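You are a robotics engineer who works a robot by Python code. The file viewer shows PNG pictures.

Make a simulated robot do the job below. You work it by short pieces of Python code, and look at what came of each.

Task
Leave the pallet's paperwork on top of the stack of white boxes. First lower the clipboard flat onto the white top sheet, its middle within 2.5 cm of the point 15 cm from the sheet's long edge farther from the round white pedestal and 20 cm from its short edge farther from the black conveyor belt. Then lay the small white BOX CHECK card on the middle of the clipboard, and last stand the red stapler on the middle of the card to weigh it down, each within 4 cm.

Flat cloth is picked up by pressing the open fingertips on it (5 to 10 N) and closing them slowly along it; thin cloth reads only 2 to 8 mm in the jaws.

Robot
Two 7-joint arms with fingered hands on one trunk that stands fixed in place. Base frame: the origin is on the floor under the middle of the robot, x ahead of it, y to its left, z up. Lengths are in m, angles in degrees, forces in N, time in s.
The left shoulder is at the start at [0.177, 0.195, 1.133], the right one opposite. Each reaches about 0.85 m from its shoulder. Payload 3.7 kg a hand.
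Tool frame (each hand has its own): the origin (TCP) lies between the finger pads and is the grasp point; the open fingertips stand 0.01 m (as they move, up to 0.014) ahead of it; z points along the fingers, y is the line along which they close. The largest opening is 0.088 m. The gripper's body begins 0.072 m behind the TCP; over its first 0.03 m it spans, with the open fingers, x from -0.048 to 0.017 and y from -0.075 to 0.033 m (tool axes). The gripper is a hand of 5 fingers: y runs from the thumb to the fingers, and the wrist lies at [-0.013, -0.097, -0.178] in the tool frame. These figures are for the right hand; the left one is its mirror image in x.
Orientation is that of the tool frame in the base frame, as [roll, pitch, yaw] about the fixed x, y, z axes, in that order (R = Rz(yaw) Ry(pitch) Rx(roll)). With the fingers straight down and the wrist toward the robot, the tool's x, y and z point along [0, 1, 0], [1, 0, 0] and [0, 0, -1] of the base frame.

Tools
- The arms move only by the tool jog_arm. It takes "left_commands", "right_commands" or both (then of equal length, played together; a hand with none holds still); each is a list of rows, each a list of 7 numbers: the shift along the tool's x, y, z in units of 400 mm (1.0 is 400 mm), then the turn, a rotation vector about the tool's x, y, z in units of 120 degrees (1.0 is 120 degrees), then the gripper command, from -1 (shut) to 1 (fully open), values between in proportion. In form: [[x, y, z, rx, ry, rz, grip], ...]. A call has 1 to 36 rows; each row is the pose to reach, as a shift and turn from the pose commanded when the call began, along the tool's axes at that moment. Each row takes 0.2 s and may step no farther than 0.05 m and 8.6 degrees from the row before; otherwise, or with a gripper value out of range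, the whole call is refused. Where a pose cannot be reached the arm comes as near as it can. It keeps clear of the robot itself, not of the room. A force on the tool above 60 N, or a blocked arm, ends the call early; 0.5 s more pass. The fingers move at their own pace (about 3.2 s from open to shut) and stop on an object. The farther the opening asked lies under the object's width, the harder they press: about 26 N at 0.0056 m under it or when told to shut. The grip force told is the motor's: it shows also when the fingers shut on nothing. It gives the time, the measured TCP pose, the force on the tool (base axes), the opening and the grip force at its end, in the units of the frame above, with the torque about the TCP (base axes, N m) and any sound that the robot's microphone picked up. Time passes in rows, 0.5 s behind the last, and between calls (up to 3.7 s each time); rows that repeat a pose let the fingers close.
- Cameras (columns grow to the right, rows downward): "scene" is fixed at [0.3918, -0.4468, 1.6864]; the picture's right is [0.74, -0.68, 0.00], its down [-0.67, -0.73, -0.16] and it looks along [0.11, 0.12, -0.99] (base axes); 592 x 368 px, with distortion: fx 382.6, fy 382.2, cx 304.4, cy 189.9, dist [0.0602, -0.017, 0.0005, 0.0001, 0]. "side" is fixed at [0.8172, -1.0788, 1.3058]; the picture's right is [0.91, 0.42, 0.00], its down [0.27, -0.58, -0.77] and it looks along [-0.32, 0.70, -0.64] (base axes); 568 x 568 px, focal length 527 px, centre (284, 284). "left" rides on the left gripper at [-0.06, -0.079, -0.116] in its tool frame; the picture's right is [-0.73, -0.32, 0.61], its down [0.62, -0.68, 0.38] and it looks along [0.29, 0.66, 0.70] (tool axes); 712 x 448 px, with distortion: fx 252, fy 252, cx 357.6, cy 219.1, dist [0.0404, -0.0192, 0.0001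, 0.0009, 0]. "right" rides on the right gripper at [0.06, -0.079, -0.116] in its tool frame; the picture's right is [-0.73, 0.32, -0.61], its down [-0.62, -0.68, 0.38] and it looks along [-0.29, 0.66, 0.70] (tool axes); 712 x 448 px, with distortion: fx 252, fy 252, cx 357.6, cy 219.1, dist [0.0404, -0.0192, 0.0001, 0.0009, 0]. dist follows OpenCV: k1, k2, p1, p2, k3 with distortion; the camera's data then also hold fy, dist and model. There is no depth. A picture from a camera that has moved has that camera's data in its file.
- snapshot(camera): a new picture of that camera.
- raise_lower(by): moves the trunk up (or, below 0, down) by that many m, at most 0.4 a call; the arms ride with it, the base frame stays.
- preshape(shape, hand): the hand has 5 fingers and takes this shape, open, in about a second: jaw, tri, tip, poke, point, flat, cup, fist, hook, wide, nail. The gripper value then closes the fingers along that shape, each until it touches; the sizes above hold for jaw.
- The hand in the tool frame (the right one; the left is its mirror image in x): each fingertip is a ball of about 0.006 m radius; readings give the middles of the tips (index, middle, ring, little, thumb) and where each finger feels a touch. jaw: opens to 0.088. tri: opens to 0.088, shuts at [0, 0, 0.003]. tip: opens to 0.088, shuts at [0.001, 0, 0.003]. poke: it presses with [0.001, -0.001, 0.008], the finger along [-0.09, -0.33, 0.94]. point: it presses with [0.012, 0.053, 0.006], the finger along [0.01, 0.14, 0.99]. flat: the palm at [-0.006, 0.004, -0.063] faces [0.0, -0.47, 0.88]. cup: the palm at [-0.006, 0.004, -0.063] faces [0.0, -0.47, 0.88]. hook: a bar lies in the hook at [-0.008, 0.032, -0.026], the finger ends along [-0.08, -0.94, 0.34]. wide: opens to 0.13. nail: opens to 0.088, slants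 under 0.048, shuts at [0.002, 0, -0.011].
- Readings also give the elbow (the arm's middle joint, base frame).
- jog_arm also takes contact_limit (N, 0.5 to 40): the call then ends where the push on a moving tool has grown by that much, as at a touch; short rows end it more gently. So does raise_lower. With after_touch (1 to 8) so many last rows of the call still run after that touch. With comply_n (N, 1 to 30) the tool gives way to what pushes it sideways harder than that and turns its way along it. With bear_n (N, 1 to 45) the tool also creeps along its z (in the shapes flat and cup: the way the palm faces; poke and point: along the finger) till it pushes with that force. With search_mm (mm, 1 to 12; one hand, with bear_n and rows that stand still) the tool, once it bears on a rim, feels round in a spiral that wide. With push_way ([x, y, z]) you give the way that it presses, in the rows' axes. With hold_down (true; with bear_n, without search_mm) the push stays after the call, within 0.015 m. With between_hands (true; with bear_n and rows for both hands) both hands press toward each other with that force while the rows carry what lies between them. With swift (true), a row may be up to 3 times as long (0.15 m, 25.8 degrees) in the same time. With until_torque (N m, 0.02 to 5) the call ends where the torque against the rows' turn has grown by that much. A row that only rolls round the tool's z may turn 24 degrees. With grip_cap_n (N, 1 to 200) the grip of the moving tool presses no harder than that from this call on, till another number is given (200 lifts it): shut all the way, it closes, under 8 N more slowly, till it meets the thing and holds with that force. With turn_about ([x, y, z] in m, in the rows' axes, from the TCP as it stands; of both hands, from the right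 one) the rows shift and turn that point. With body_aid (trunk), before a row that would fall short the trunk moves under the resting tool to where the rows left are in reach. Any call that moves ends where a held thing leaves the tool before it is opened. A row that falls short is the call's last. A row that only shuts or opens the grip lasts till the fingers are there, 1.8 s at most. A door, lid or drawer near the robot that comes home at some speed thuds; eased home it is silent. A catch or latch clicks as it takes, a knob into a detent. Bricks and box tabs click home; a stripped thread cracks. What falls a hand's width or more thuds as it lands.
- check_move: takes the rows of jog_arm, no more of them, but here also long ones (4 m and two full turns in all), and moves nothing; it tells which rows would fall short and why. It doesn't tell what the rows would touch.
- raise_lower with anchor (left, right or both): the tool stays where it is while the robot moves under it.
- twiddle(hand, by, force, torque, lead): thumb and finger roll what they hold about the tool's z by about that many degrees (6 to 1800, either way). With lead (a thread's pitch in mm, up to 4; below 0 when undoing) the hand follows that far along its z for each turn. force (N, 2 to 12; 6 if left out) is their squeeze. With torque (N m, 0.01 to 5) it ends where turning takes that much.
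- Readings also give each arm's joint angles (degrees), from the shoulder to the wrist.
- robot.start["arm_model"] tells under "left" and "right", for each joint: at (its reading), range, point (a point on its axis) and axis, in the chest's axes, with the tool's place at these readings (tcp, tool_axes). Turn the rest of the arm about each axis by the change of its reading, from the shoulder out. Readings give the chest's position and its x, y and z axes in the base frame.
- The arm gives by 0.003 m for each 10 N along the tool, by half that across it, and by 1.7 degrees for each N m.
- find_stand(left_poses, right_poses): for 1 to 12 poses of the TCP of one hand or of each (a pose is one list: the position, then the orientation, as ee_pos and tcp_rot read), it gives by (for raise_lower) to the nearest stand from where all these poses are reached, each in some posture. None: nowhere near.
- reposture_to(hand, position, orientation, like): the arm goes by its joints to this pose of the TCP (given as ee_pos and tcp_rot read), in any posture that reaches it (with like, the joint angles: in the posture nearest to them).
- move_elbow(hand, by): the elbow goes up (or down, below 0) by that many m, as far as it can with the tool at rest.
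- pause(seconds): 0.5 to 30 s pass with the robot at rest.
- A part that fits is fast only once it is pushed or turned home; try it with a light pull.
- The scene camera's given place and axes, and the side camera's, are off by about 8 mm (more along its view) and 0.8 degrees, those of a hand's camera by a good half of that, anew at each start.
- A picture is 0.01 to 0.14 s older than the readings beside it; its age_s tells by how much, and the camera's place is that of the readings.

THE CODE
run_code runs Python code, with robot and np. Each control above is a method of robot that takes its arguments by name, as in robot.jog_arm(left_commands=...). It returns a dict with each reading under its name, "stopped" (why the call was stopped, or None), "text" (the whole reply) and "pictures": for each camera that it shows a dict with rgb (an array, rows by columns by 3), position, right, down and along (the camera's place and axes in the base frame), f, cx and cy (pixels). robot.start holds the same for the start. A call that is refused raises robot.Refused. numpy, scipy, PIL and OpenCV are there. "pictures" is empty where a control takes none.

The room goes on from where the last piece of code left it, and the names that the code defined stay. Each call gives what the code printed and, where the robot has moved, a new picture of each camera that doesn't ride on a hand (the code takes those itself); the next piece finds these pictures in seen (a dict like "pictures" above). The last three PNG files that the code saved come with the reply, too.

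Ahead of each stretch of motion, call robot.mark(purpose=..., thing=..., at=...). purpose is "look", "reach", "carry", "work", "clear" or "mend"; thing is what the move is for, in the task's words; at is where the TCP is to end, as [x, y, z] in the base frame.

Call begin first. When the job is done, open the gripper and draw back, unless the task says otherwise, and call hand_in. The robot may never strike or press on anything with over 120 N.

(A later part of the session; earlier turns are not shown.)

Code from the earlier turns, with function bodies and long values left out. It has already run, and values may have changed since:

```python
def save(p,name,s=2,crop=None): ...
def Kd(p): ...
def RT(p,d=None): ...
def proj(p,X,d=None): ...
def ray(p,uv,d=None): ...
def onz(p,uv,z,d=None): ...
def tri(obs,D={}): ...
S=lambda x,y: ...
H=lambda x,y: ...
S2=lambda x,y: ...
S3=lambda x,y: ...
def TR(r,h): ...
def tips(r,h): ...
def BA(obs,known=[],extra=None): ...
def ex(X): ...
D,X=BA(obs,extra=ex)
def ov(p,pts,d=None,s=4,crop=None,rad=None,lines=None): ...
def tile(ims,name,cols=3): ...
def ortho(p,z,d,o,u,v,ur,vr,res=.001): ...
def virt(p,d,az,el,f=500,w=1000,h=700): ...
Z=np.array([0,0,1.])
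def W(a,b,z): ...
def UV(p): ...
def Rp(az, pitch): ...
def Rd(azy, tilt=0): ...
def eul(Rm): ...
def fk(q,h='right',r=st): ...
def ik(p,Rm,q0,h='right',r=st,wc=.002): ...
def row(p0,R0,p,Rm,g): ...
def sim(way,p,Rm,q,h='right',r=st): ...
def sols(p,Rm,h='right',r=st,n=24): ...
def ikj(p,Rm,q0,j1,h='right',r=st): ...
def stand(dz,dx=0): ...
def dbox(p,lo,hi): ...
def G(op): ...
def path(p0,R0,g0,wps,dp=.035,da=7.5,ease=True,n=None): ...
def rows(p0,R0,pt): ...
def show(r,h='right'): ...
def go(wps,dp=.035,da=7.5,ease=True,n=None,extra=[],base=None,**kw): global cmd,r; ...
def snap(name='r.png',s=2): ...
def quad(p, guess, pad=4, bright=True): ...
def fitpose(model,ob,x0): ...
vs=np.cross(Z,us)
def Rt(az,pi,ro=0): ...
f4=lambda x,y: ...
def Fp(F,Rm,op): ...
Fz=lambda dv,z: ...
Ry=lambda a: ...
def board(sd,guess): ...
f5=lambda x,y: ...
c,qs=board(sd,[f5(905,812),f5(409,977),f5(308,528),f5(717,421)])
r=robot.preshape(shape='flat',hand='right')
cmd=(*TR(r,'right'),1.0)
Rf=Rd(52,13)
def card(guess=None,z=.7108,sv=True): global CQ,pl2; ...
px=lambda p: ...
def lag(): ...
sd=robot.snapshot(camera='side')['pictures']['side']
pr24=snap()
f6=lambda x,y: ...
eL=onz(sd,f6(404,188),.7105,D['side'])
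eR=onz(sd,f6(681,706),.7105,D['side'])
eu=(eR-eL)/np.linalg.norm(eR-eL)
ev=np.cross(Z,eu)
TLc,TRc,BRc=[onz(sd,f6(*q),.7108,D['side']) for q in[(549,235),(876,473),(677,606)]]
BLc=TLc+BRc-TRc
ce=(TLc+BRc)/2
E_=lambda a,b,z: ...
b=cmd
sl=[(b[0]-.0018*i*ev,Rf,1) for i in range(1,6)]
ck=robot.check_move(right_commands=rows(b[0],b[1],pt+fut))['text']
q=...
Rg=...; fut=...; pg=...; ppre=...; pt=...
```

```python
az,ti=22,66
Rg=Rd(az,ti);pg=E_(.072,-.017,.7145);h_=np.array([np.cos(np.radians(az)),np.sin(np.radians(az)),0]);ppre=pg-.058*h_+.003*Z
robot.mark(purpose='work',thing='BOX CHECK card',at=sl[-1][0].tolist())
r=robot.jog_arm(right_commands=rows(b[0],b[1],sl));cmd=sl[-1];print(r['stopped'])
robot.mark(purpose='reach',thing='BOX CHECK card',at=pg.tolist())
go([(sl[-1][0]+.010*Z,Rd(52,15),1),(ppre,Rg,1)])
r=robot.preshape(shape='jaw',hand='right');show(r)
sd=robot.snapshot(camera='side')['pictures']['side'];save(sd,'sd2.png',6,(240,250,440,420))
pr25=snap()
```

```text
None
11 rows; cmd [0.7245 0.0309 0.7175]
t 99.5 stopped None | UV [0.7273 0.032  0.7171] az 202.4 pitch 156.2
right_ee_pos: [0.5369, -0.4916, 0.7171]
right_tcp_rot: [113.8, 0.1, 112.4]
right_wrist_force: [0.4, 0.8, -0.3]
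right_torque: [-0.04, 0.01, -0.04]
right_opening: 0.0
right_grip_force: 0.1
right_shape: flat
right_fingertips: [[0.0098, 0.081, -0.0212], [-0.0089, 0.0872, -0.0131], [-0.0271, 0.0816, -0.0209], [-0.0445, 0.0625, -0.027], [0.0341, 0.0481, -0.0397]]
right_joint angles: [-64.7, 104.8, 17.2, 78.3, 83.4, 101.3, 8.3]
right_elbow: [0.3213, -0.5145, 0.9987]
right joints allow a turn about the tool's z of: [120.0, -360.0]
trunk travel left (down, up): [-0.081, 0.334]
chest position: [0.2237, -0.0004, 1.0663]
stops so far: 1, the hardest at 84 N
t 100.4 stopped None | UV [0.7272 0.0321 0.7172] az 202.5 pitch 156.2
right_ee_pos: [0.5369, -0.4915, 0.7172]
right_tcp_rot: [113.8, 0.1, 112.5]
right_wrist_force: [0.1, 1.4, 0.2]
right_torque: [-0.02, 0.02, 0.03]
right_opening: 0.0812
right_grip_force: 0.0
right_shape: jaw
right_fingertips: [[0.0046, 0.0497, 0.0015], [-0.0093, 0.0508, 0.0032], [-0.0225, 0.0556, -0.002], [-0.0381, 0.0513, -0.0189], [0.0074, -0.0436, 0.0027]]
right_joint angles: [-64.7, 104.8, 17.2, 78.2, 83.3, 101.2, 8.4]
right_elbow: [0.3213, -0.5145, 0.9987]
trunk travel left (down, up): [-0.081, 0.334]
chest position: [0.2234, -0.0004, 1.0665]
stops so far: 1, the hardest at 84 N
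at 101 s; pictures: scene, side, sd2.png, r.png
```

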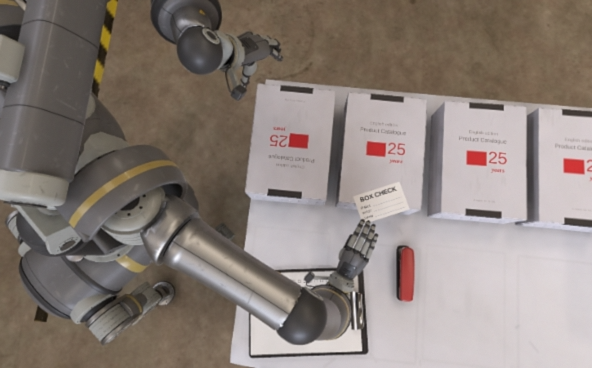

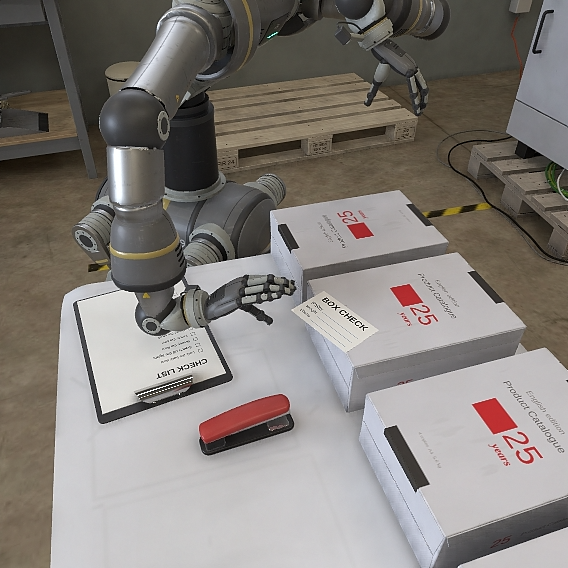

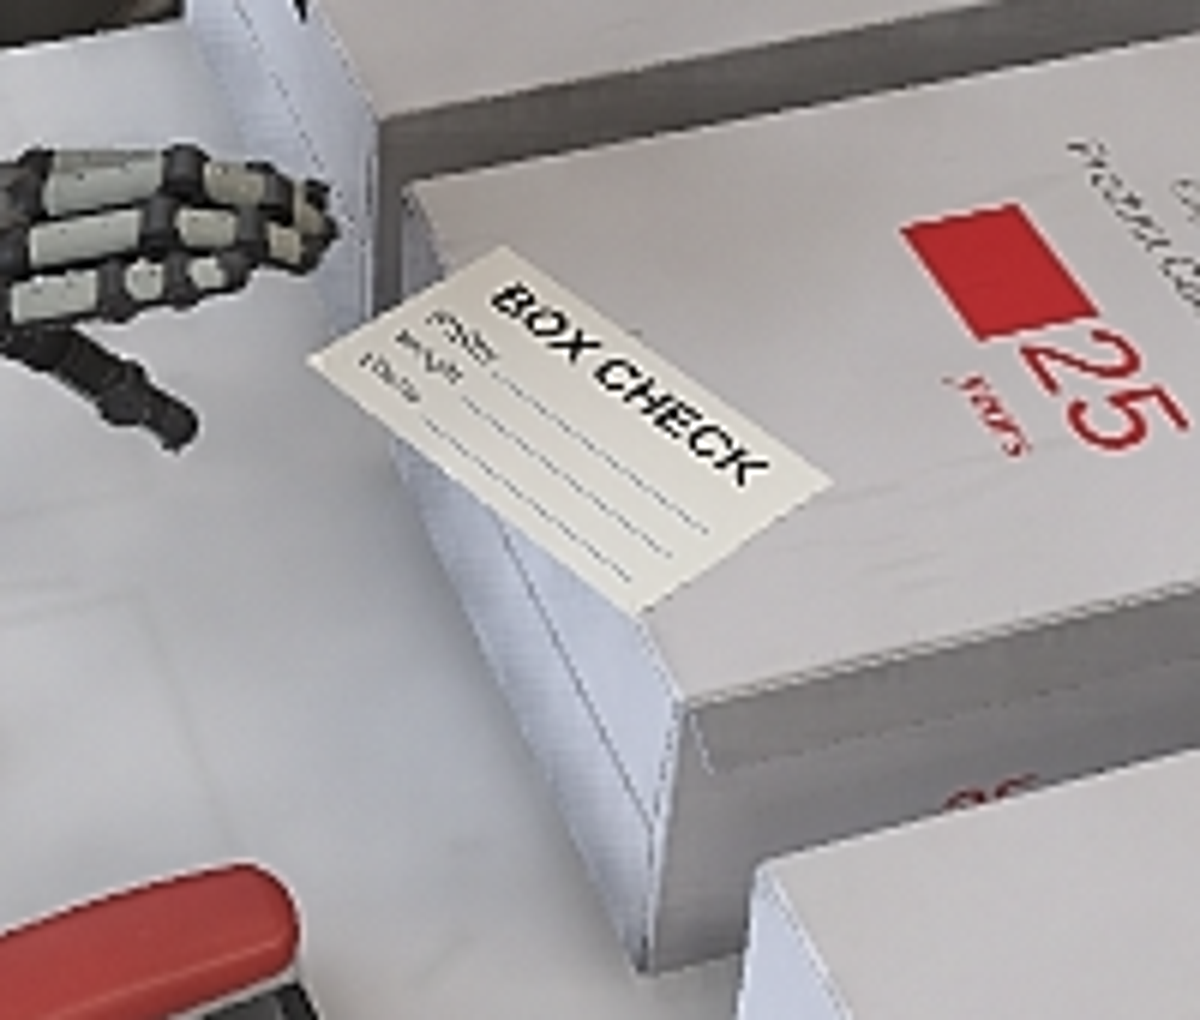

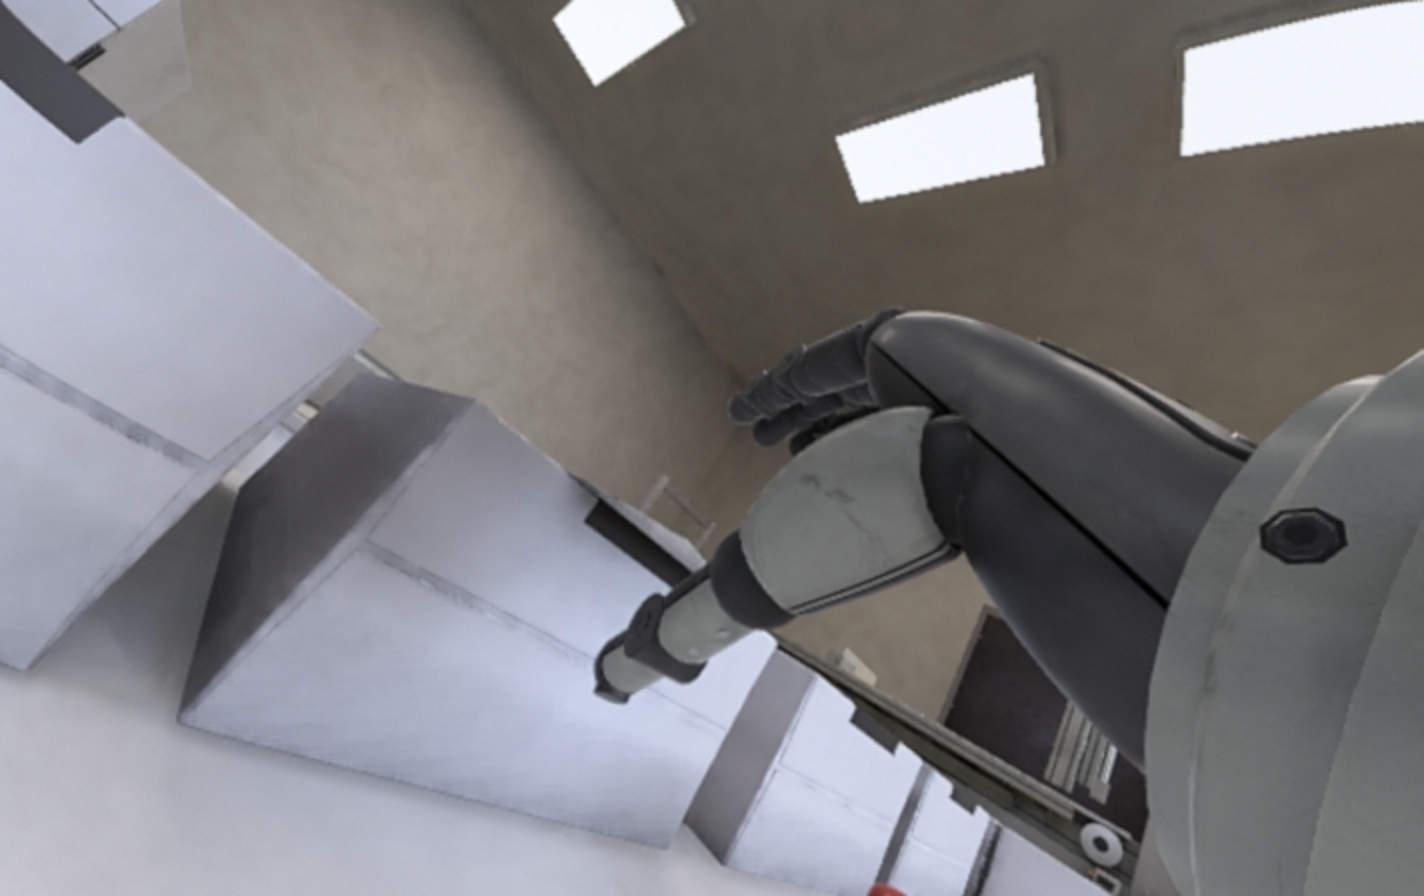

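```python
def tri2(*o):
    A=np.zeros((3,3));b=np.zeros(3)
    for p,d,uv in o:
        t,v=ray(p,uv,d);M=np.eye(3)-np.outer(v,v);A+=M;b+=M@t
    return np.linalg.solve(A,b)
q=tri2((sd,D['side'],f6(305,359)),(pr25,D['right'],H(688,541)));print((q-eL)@eu,(q-eL)@ev,q[2])
q2=tri2((sd,D['side'],f6(404,188)),(pr25,D['right'],H(474,399)));print((q2-eL)@eu,(q2-eL)@ev,q2[2])
assert abs(q[2]-.711)<.004 and abs((q-eL)@ev+.045)<.006
cmd=(*TR(r,'right'),1.)
pg=E_(.072,-.018,(q[2]+.7108)/2+.0035)
robot.mark(purpose='reach',thing='BOX CHECK card',at=pg.tolist())
go([(pg,Rg,G(.024))],n=12,extra=[(pg,Rg,G(.016)),(pg,Rg,G(.008)),(pg,Rg,-1)],grip_cap_n=8)
sd=robot.snapshot(camera='side')['pictures']['side'];save(sd,'sd2.png',6,(240,250,440,420))
pr26=snap()
```

```text
0.06657988380677521 -0.05192600485859286 0.7142393186467331
-0.0002878196909481356 -0.00011253287645500587 0.7120018200290978
Traceback (most recent call last):
  File "code54", line 9, in <module>
    assert abs(q[2]-.711)<.004 and abs((q-eL)@ev+.045)<.006
           ^^^^^^^^^^^^^^^^^^^^^^^^^^^^^^^^^^^^^^^^^^^^^^^^
AssertionError
at 101 s; pictures: none, as the robot has not moved
```

```python
Cn=[onz(sd,f6(*a),.7115,D['side']) for a in[(504,243),(834,482),(636,615),(305,359)]]
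print([(round((q-eL)@eu,4),round((q-eL)@ev,4)) for q in Cn],[round(np.linalg.norm(Cn[i]-Cn[i-1]),4) for i in range(4)])
tile([ov(pr25,[],None,8,(270,220,370,310)),ov(pr25,Cn,D['right'],8,(270,220,370,310),None,[Cn+Cn[:1]])],'c.png',2)
```

```text
[(np.float64(0.0334), np.float64(0.0192)), (np.float64(0.1512), np.float64(0.069)), (np.float64(0.1803), np.float64(0.0005)), (np.float64(0.0638), np.float64(-0.0511))] [np.float64(0.0765), np.float64(0.1279), np.float64(0.0745), np.float64(0.1273)]
at 101 s; pictures: c.png
```

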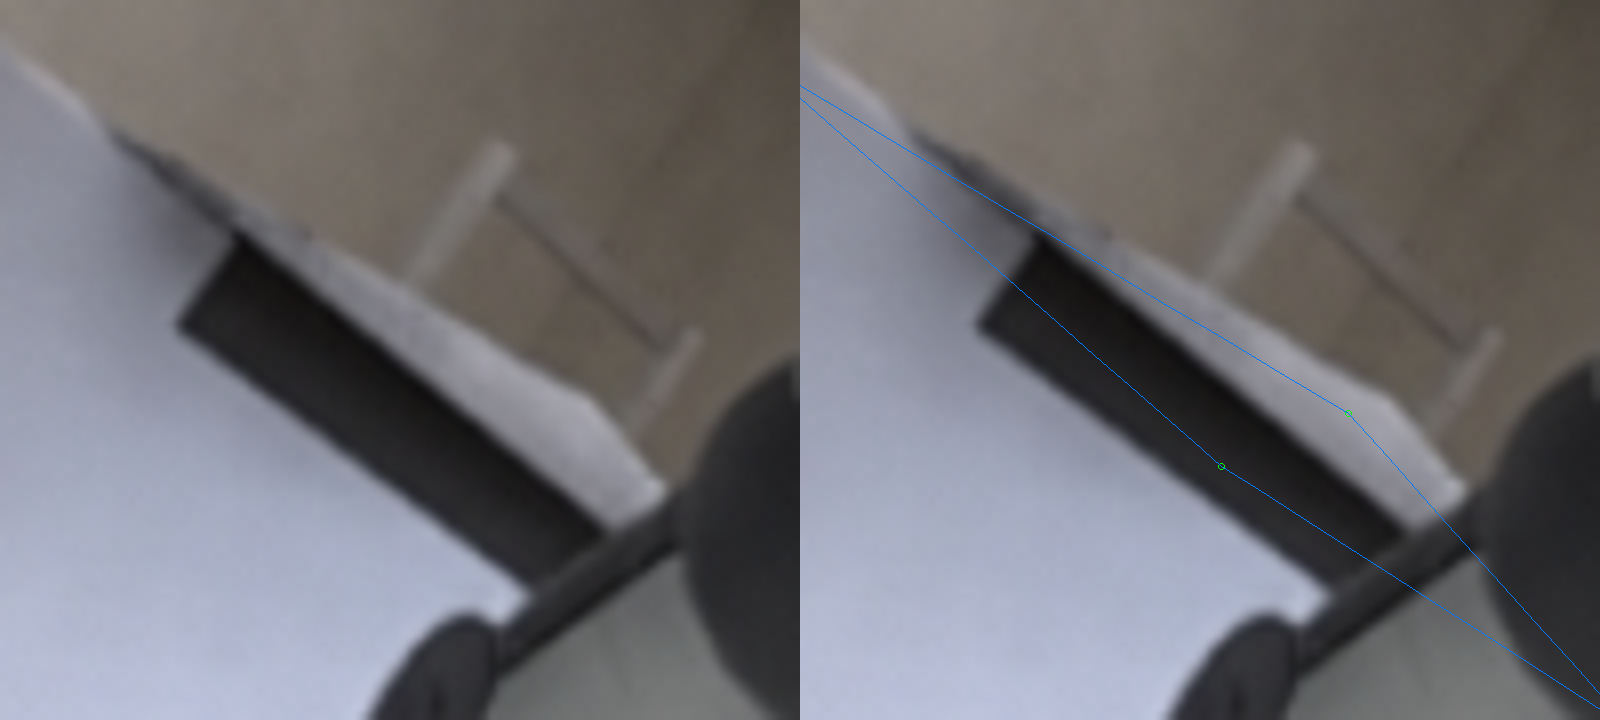

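```python
cmd=(*TR(r,'right'),1.)
pg=E_(.075,-.021,.7165)
robot.mark(purpose='reach',thing='BOX CHECK card',at=pg.tolist())
go([(pg,Rg,G(.024))],n=12,extra=[(pg,Rg,G(.016)),(pg,Rg,G(.008)),(pg,Rg,-1)],grip_cap_n=8)
sd=robot.snapshot(camera='side')['pictures']['side'];save(sd,'sd2.png',6,(240,250,440,420))
pr26=snap()
```

```text
15 rows; cmd [0.75   0.0802 0.7165]
t 105.9 stopped None | UV [0.7492 0.079  0.7175] az 202.0 pitch 156.5
right_ee_pos: [0.5856, -0.4739, 0.7175]
right_tcp_rot: [113.5, 0.2, 112.0]
right_wrist_force: [0.3, -0.1, 2.3]
right_mean force: [-0.07, 0.05, 0.13]
right_torque: [-0.01, -0.17, 0.02]
right_opening: 0.0001
right_grip_force: 8.3
right_shape: jaw
right_fingertips: [[0.0055, 0.0029, 0.0023], [-0.0098, 0.0043, 0.0029], [-0.0231, 0.0027, 0.0012], [-0.0364, 0.0003, -0.0102], [-0.0006, -0.007, 0.002]]
right_touch: [[0.0049, 0.0001, 0.0044], [-0.0108, 0.0005, 0.0042], [-0.0226, -0.0005, 0.0022], -, [0.0011, -0.0103, -0.0198]]
right_joint angles: [-62.8, 108.6, 19.7, 78.6, 86.5, 96.3, 7.7]
right_elbow: [0.3445, -0.5102, 0.9974]
right joints allow a turn about the tool's z of: [120.0, -360.0]
trunk travel left (down, up): [-0.081, 0.334]
chest position: [0.2232, -0.0003, 1.0665]
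stops so far: 1, the hardest at 84 N
at 106 s; pictures: scene, side, sd2.png, r.png
```

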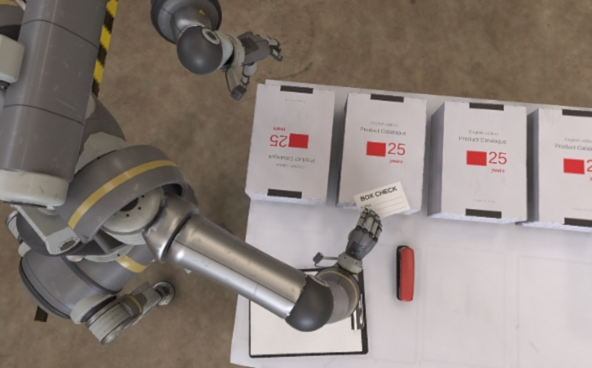

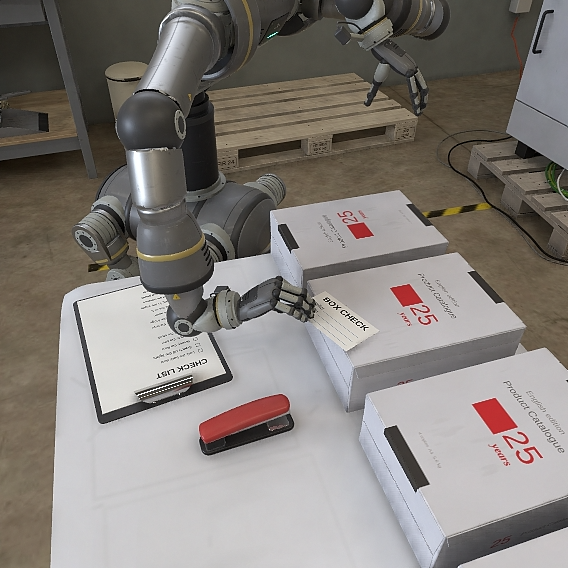

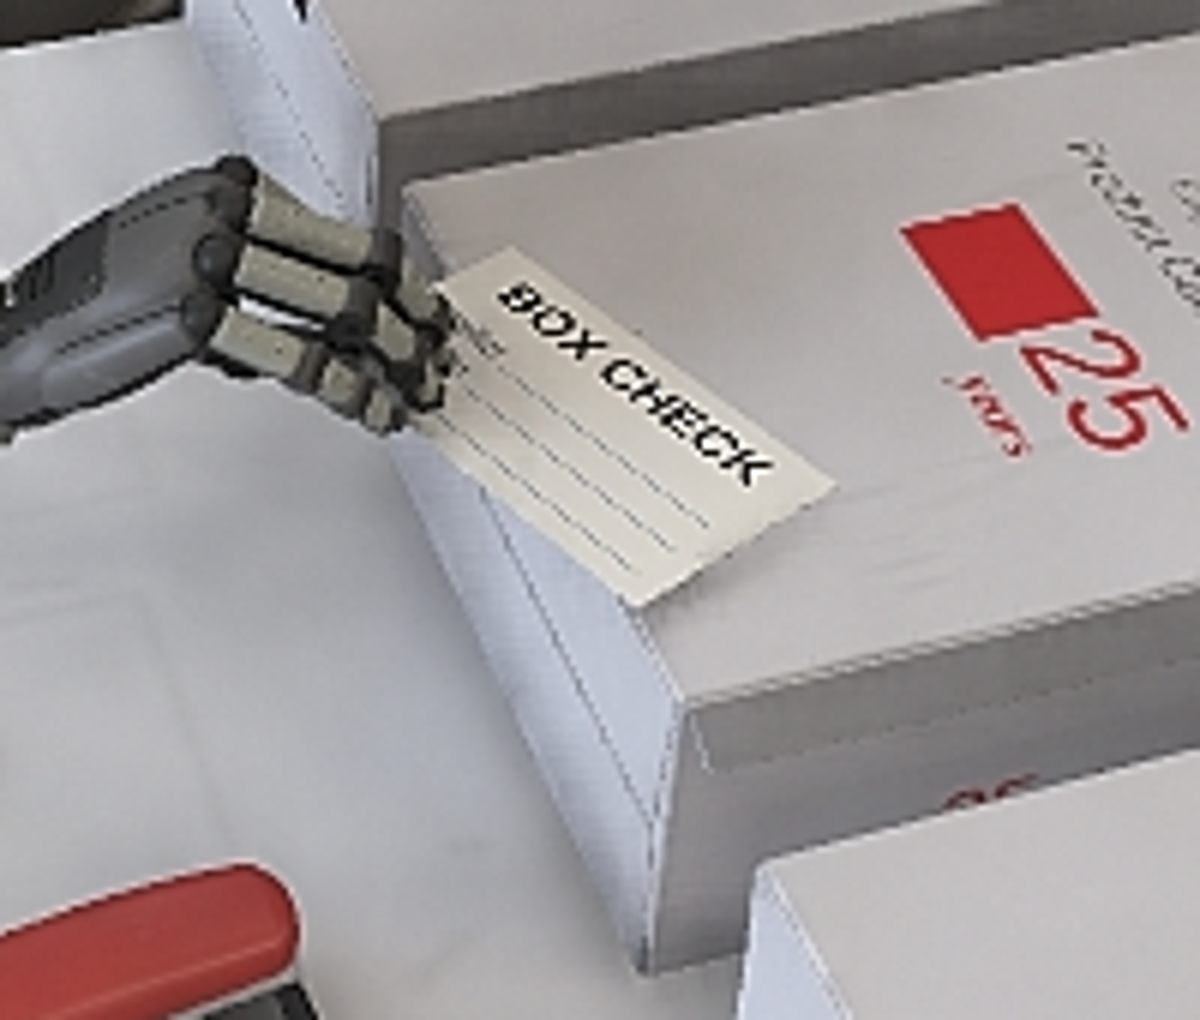

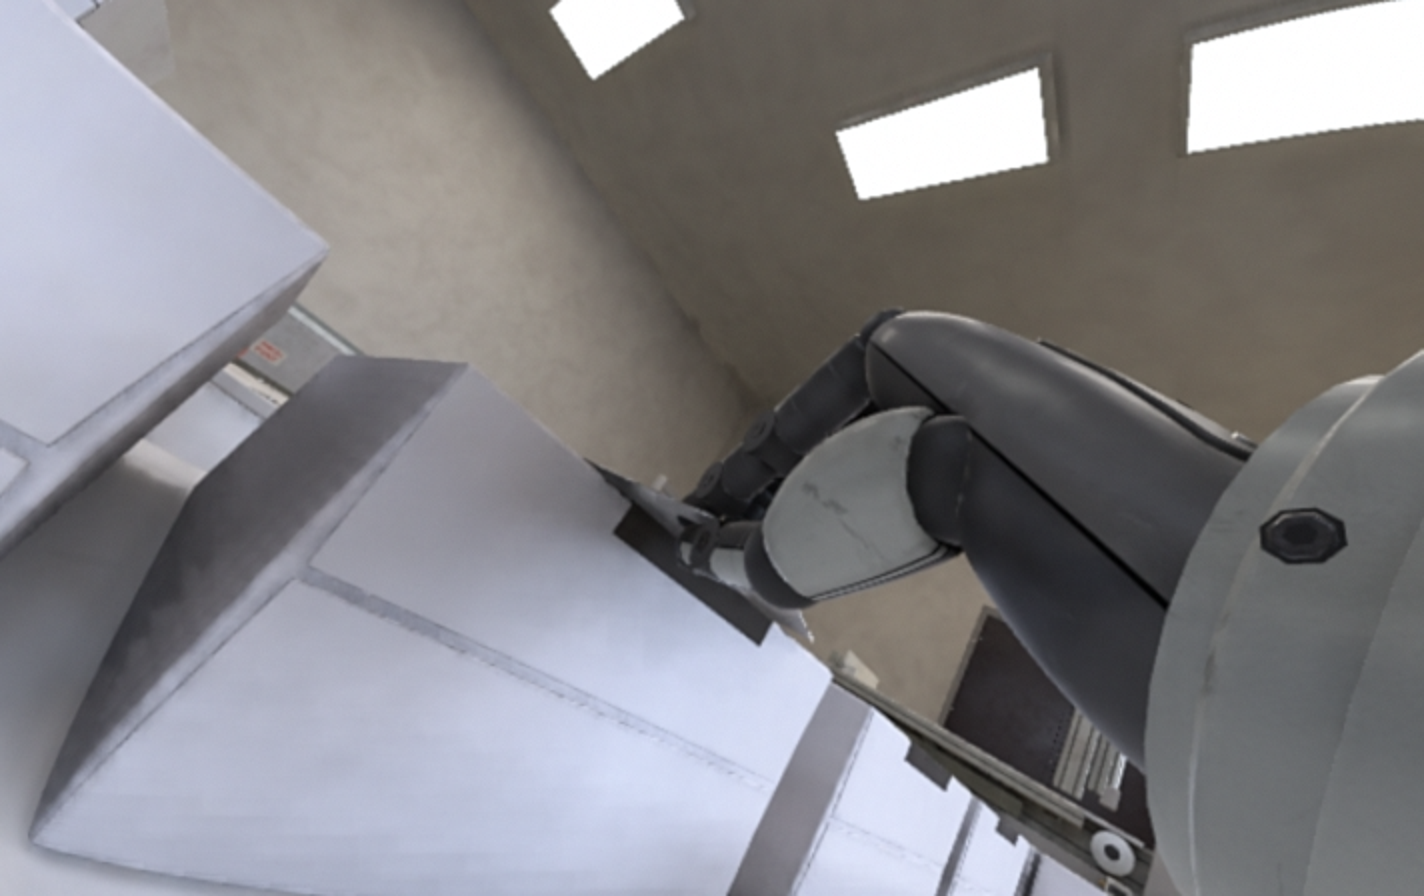

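```python
robot.mark(purpose='carry',thing='BOX CHECK card',at=W(.575,-.22,.625).tolist())
go([(pg+.058*Z,Rg,-1)],dp=.012)
sd=robot.snapshot(camera='side')['pictures']['side'];save(sd,'sd2.png',6,(240,220,440,390))
sc=robot.snapshot(camera='scene')['pictures']['scene'];save(sc,'s.png',9,(330,165,430,255))
pr27=snap()
```

```text
7 rows; cmd [0.75   0.0802 0.7745]
t 107.7 stopped None | UV [0.749  0.0786 0.7752] az 202.1 pitch 156.1
right_ee_pos: [0.5852, -0.4741, 0.7752]
right_tcp_rot: [113.9, 0.1, 112.1]
right_wrist_force: [0.3, -0.2, 0.2]
right_torque: [-0.01, -0.01, -0.01]
right_opening: 0.0001
right_grip_force: 7.6
right_shape: jaw
right_fingertips: [[0.005, 0.002, 0.003], [-0.0098, 0.0043, 0.0029], [-0.0231, 0.0008, 0.0005], [-0.0364, 0.0003, -0.0102], [0.0003, -0.0062, 0.0022]]
right_touch: [[0.0048, -0.0011, 0.0032], -, [-0.0233, -0.0033, 0.0002], -, [-0.0002, -0.0022, 0.0022]]
right_joint angles: [-36.3, 90.4, 15.3, 89.1, 68.1, 76.4, 11.4]
right_elbow: [0.2548, -0.5286, 1.0268]
right joints allow a turn about the tool's z of: [100.0, -240.0]
trunk travel left (down, up): [-0.081, 0.334]
chest position: [0.2233, -0.0004, 1.0665]
stops so far: 1, the hardest at 84 N
at 108 s; pictures: scene, side, sd2.png, s.png, r.png
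```

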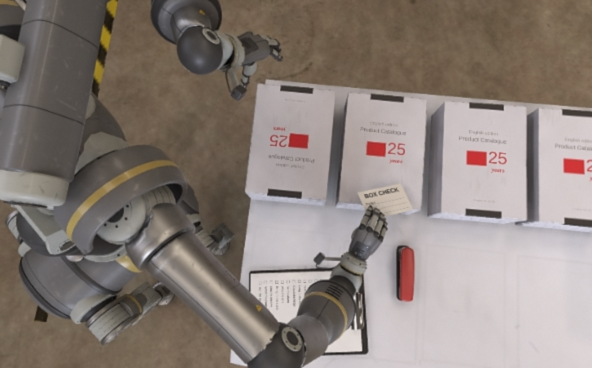

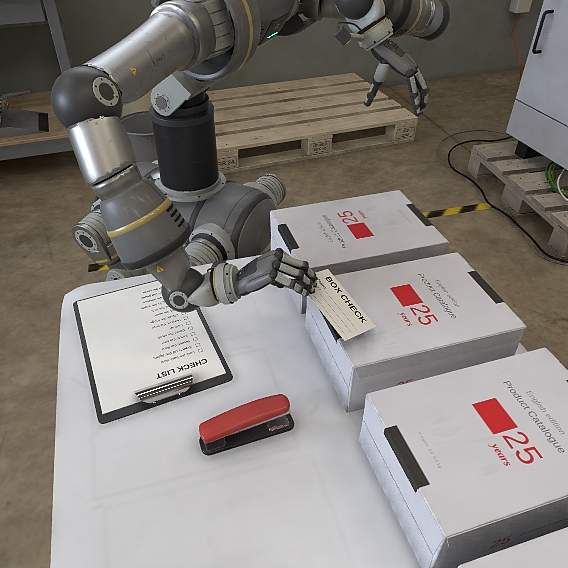

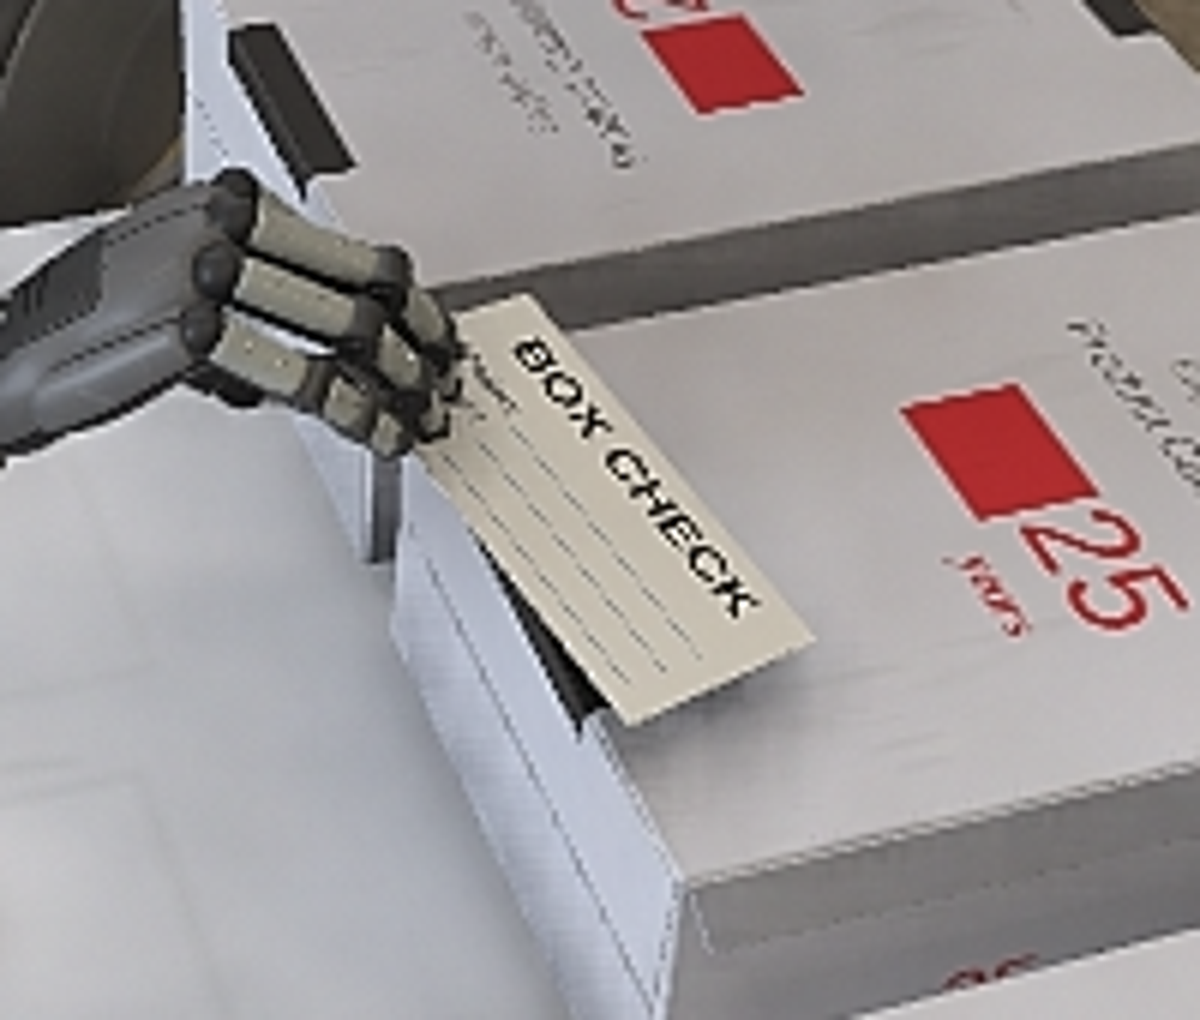

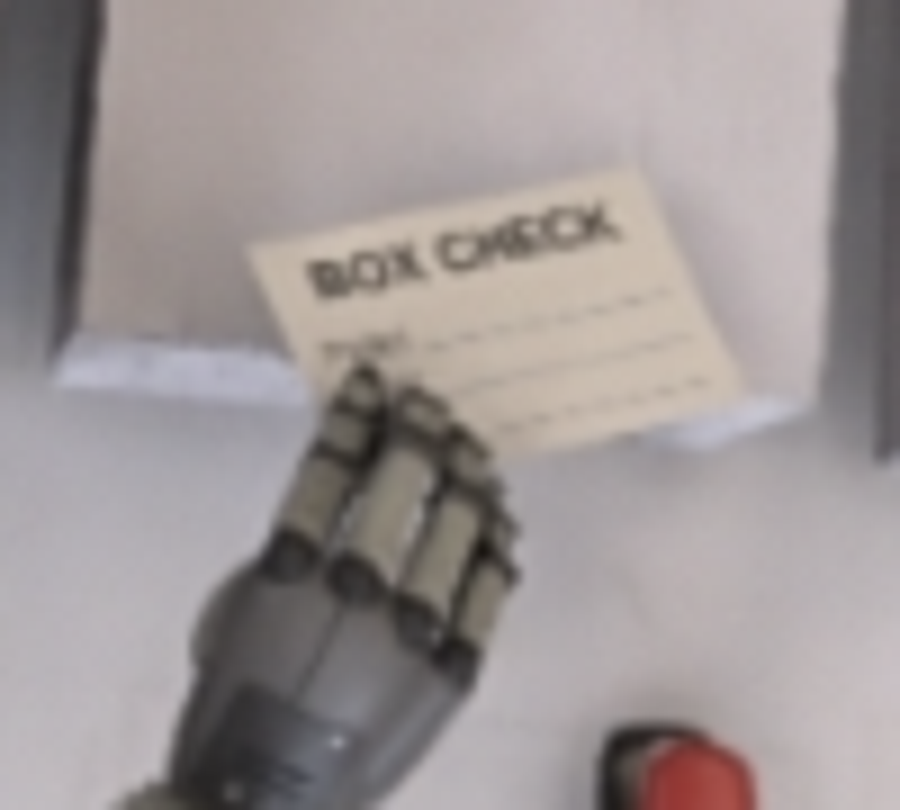

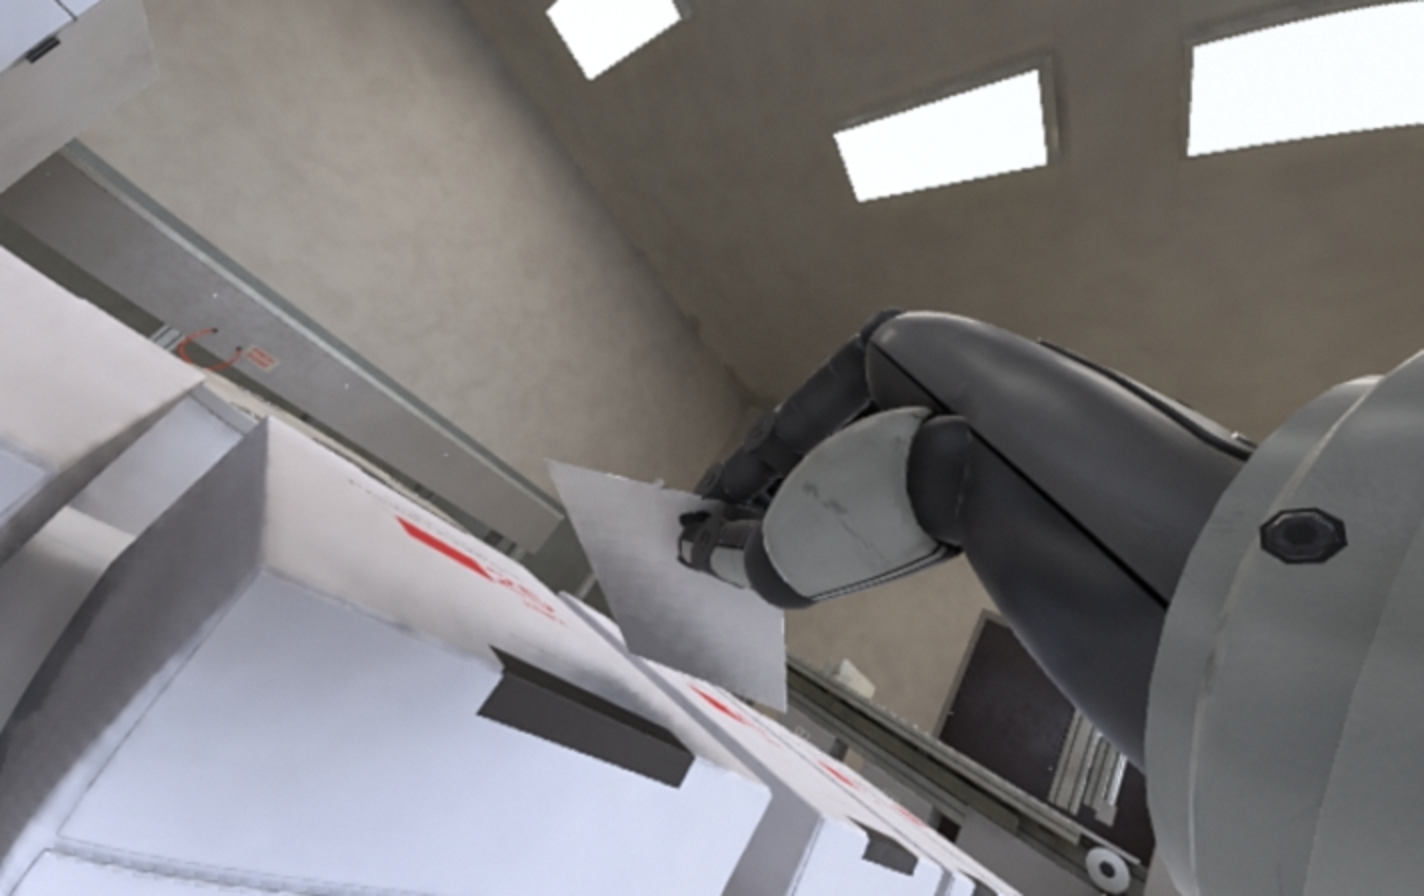

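```python
CM=np.array([[-.0635,.038,0],[.0635,.038,0],[.0635,-.038,0],[-.0635,-.038,0]])
f7=lambda x,y:(240+x/6,220+y/6);f8=lambda x,y:(330+x/9,165+y/9)
ob=[(sd,D['side'],0,f7(528,292)),(sd,D['side'],1,f7(817,639)),(sd,D['side'],2,f7(632,727)),(sc,D['scene'],0,f8(243,245)),(sc,D['scene'],1,f8(636,168)),(pr27,D['right'],0,H(547,459)),(pr27,D['right'],1,H(628,651)),(pr27,D['right'],2,H(786,713))]
kp,kR=fitpose(CM,ob,np.r_[W(.78,.11,.76),0,.3,-.4])
p,Rm=TR(r,'right');kt=Rm.T@(kp-p);kRt=Rm.T@kR;print(kt,'\n',kRt.round(3));KC=kt+CM@kRt.T;print(KC.round(4));print([UV(kp+kR@a) for a in CM])
azp=6;h_=np.array([np.cos(np.radians(azp)),np.sin(np.radians(azp)),0]);Rq=Rd(azp,52)
# final flat card: its far corner stays about where it first lands
far=c+(KC[1][2]-kt[2])*h_+(KC[1][0]-kt[0])*Rq[:,0];far[2]=.6045
p_touch=far-Rq@KC[1];print('touch',UV(p_touch),'wrist',UV(p_touch+Rq@[-.013,-.097,-.178]))
wps=[(W(.70,-.03,.785),Rd(17,63),-1),(np.r_[p_touch[:2],.72]+.015*vs,Rd(azp+1,54),-1),(p_touch+.002*Z,Rq,-1)]
pt=path(*cmd,wps,dp=.025)
print(len(pt),robot.check_move(right_commands=rows(cmd[0],cmd[1],pt))['text'])
print(min(dbox(UV(a+B@h),[.405,.09,0],[1.6,.42,.712]) for h in KC for a,B,g in pt),min(dbox(UV(a+B@h),[.85,-.15,0],[.89,.01,.67]) for h in KC for a,B,g in pt))
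```

```text
rms 0.56
[-0.02560839 -0.00195965  0.04613316] 
 [[-0.723  0.686 -0.079]
 [-0.052  0.06   0.997]
 [ 0.689  0.725 -0.008]]
[[ 0.0464  0.0036  0.0299]
 [-0.0454 -0.003   0.1174]
 [-0.0976 -0.0075  0.0623]
 [-0.0058 -0.001  -0.0252]]
[array([0.7175, 0.1232, 0.7663]), array([0.8323, 0.1586, 0.725 ]), array([0.86  , 0.0903, 0.7432]), array([0.7453, 0.0548, 0.7845])]
touch [ 0.5725 -0.1839  0.6791] wrist [ 0.4567 -0.3475  0.7123]
17 every row is in reach
right fingertips at the last pose, as now bent (base frame): [[0.276, -0.529, 0.681], [0.278, -0.543, 0.684], [0.276, -0.557, 0.682], [0.27, -0.57, 0.689], [0.271, -0.534, 0.676]]
0.013700000000000045 0.0819967682289978
at 108 s; pictures: scene, side
```

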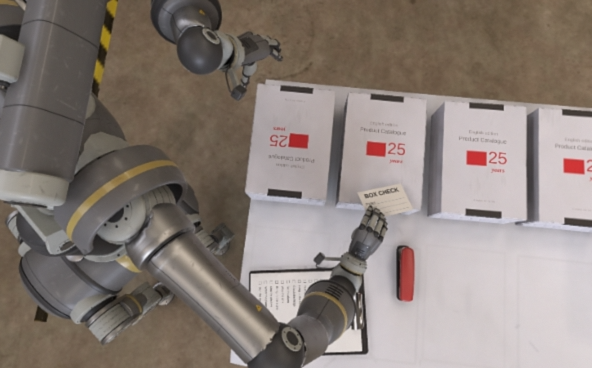

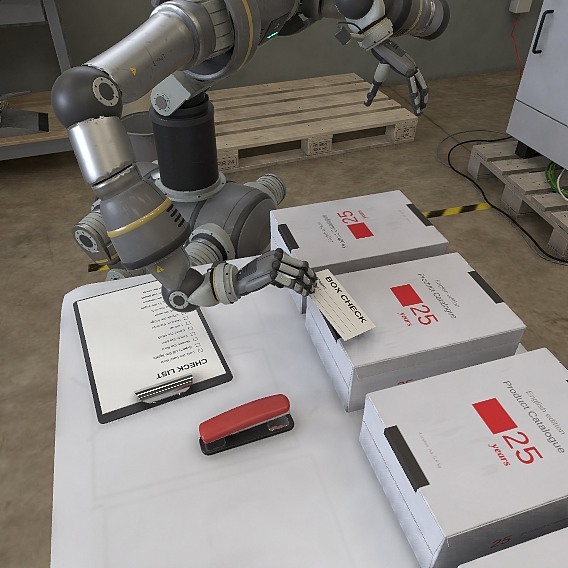

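```python
la=np.array([np.cos(np.radians(-40.7)),np.sin(np.radians(-40.7)),0])
p_touch=p_touch-.007*la;far=far-.007*la
def arc(z,rad=.1174): return np.r_[(far+.0454*Rq[:,0]-np.sqrt(rad**2-(z-.6045)**2)*h_)[:2],z]
wps=[(W(.70,-.03,.785),Rd(17,63),-1),(np.r_[p_touch[:2],.72]+.015*vs,Rd(azp+1,54),-1),(p_touch+.002*Z,Rq,-1)]
robot.mark(purpose='carry',thing='BOX CHECK card',at=arc(.643).tolist())
go(wps,dp=.025,extra=[(arc(z),Rd(azp,t),-1) for z,t in zip((.674,.666,.658,.651,.646,.644),(52,52.5,53,53,53,53))])
sd=robot.snapshot(camera='side')['pictures']['side'];save(sd,'sd2.png',5,(0,230,260,440))
pr28=snap()
```

```text
23 rows; cmd [ 0.553  -0.1999  0.644 ]
t 112.5 stopped None | UV [ 0.551  -0.1993  0.6453] az 185.9 pitch 143.0
right_ee_pos: [0.2487, -0.5306, 0.6453]
right_tcp_rot: [127.0, 0.1, 95.9]
right_wrist_force: [-0.3, -0.8, 0.8]
right_torque: [-0.03, -0.12, 0.02]
right_opening: 0.0001
right_grip_force: 8.3
right_shape: jaw
right_fingertips: [[0.0051, 0.0043, 0.0036], [-0.0086, 0.003, 0.002], [-0.0236, -0.0004, -0.0004], [-0.0364, 0.0003, -0.0102], [0.0003, -0.0062, 0.0022]]
right_touch: [[0.0055, 0.001, 0.0053], [-0.0082, -0.0013, 0.003], [-0.0221, -0.0038, 0.0018], -, [-0.0004, -0.0078, -0.0185]]
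right_joint angles: [-31.8, 43.5, 12.2, 69.0, 30.0, 82.8, 24.0]
right_elbow: [0.0227, -0.4294, 0.9508]
right joints allow a turn about the tool's z of: [140.0, -180.0]
trunk travel left (down, up): [-0.081, 0.334]
chest position: [0.2235, -0.0003, 1.0663]
stops so far: 1, the hardest at 84 N
at 113 s; pictures: scene, side, sd2.png, r.png
```

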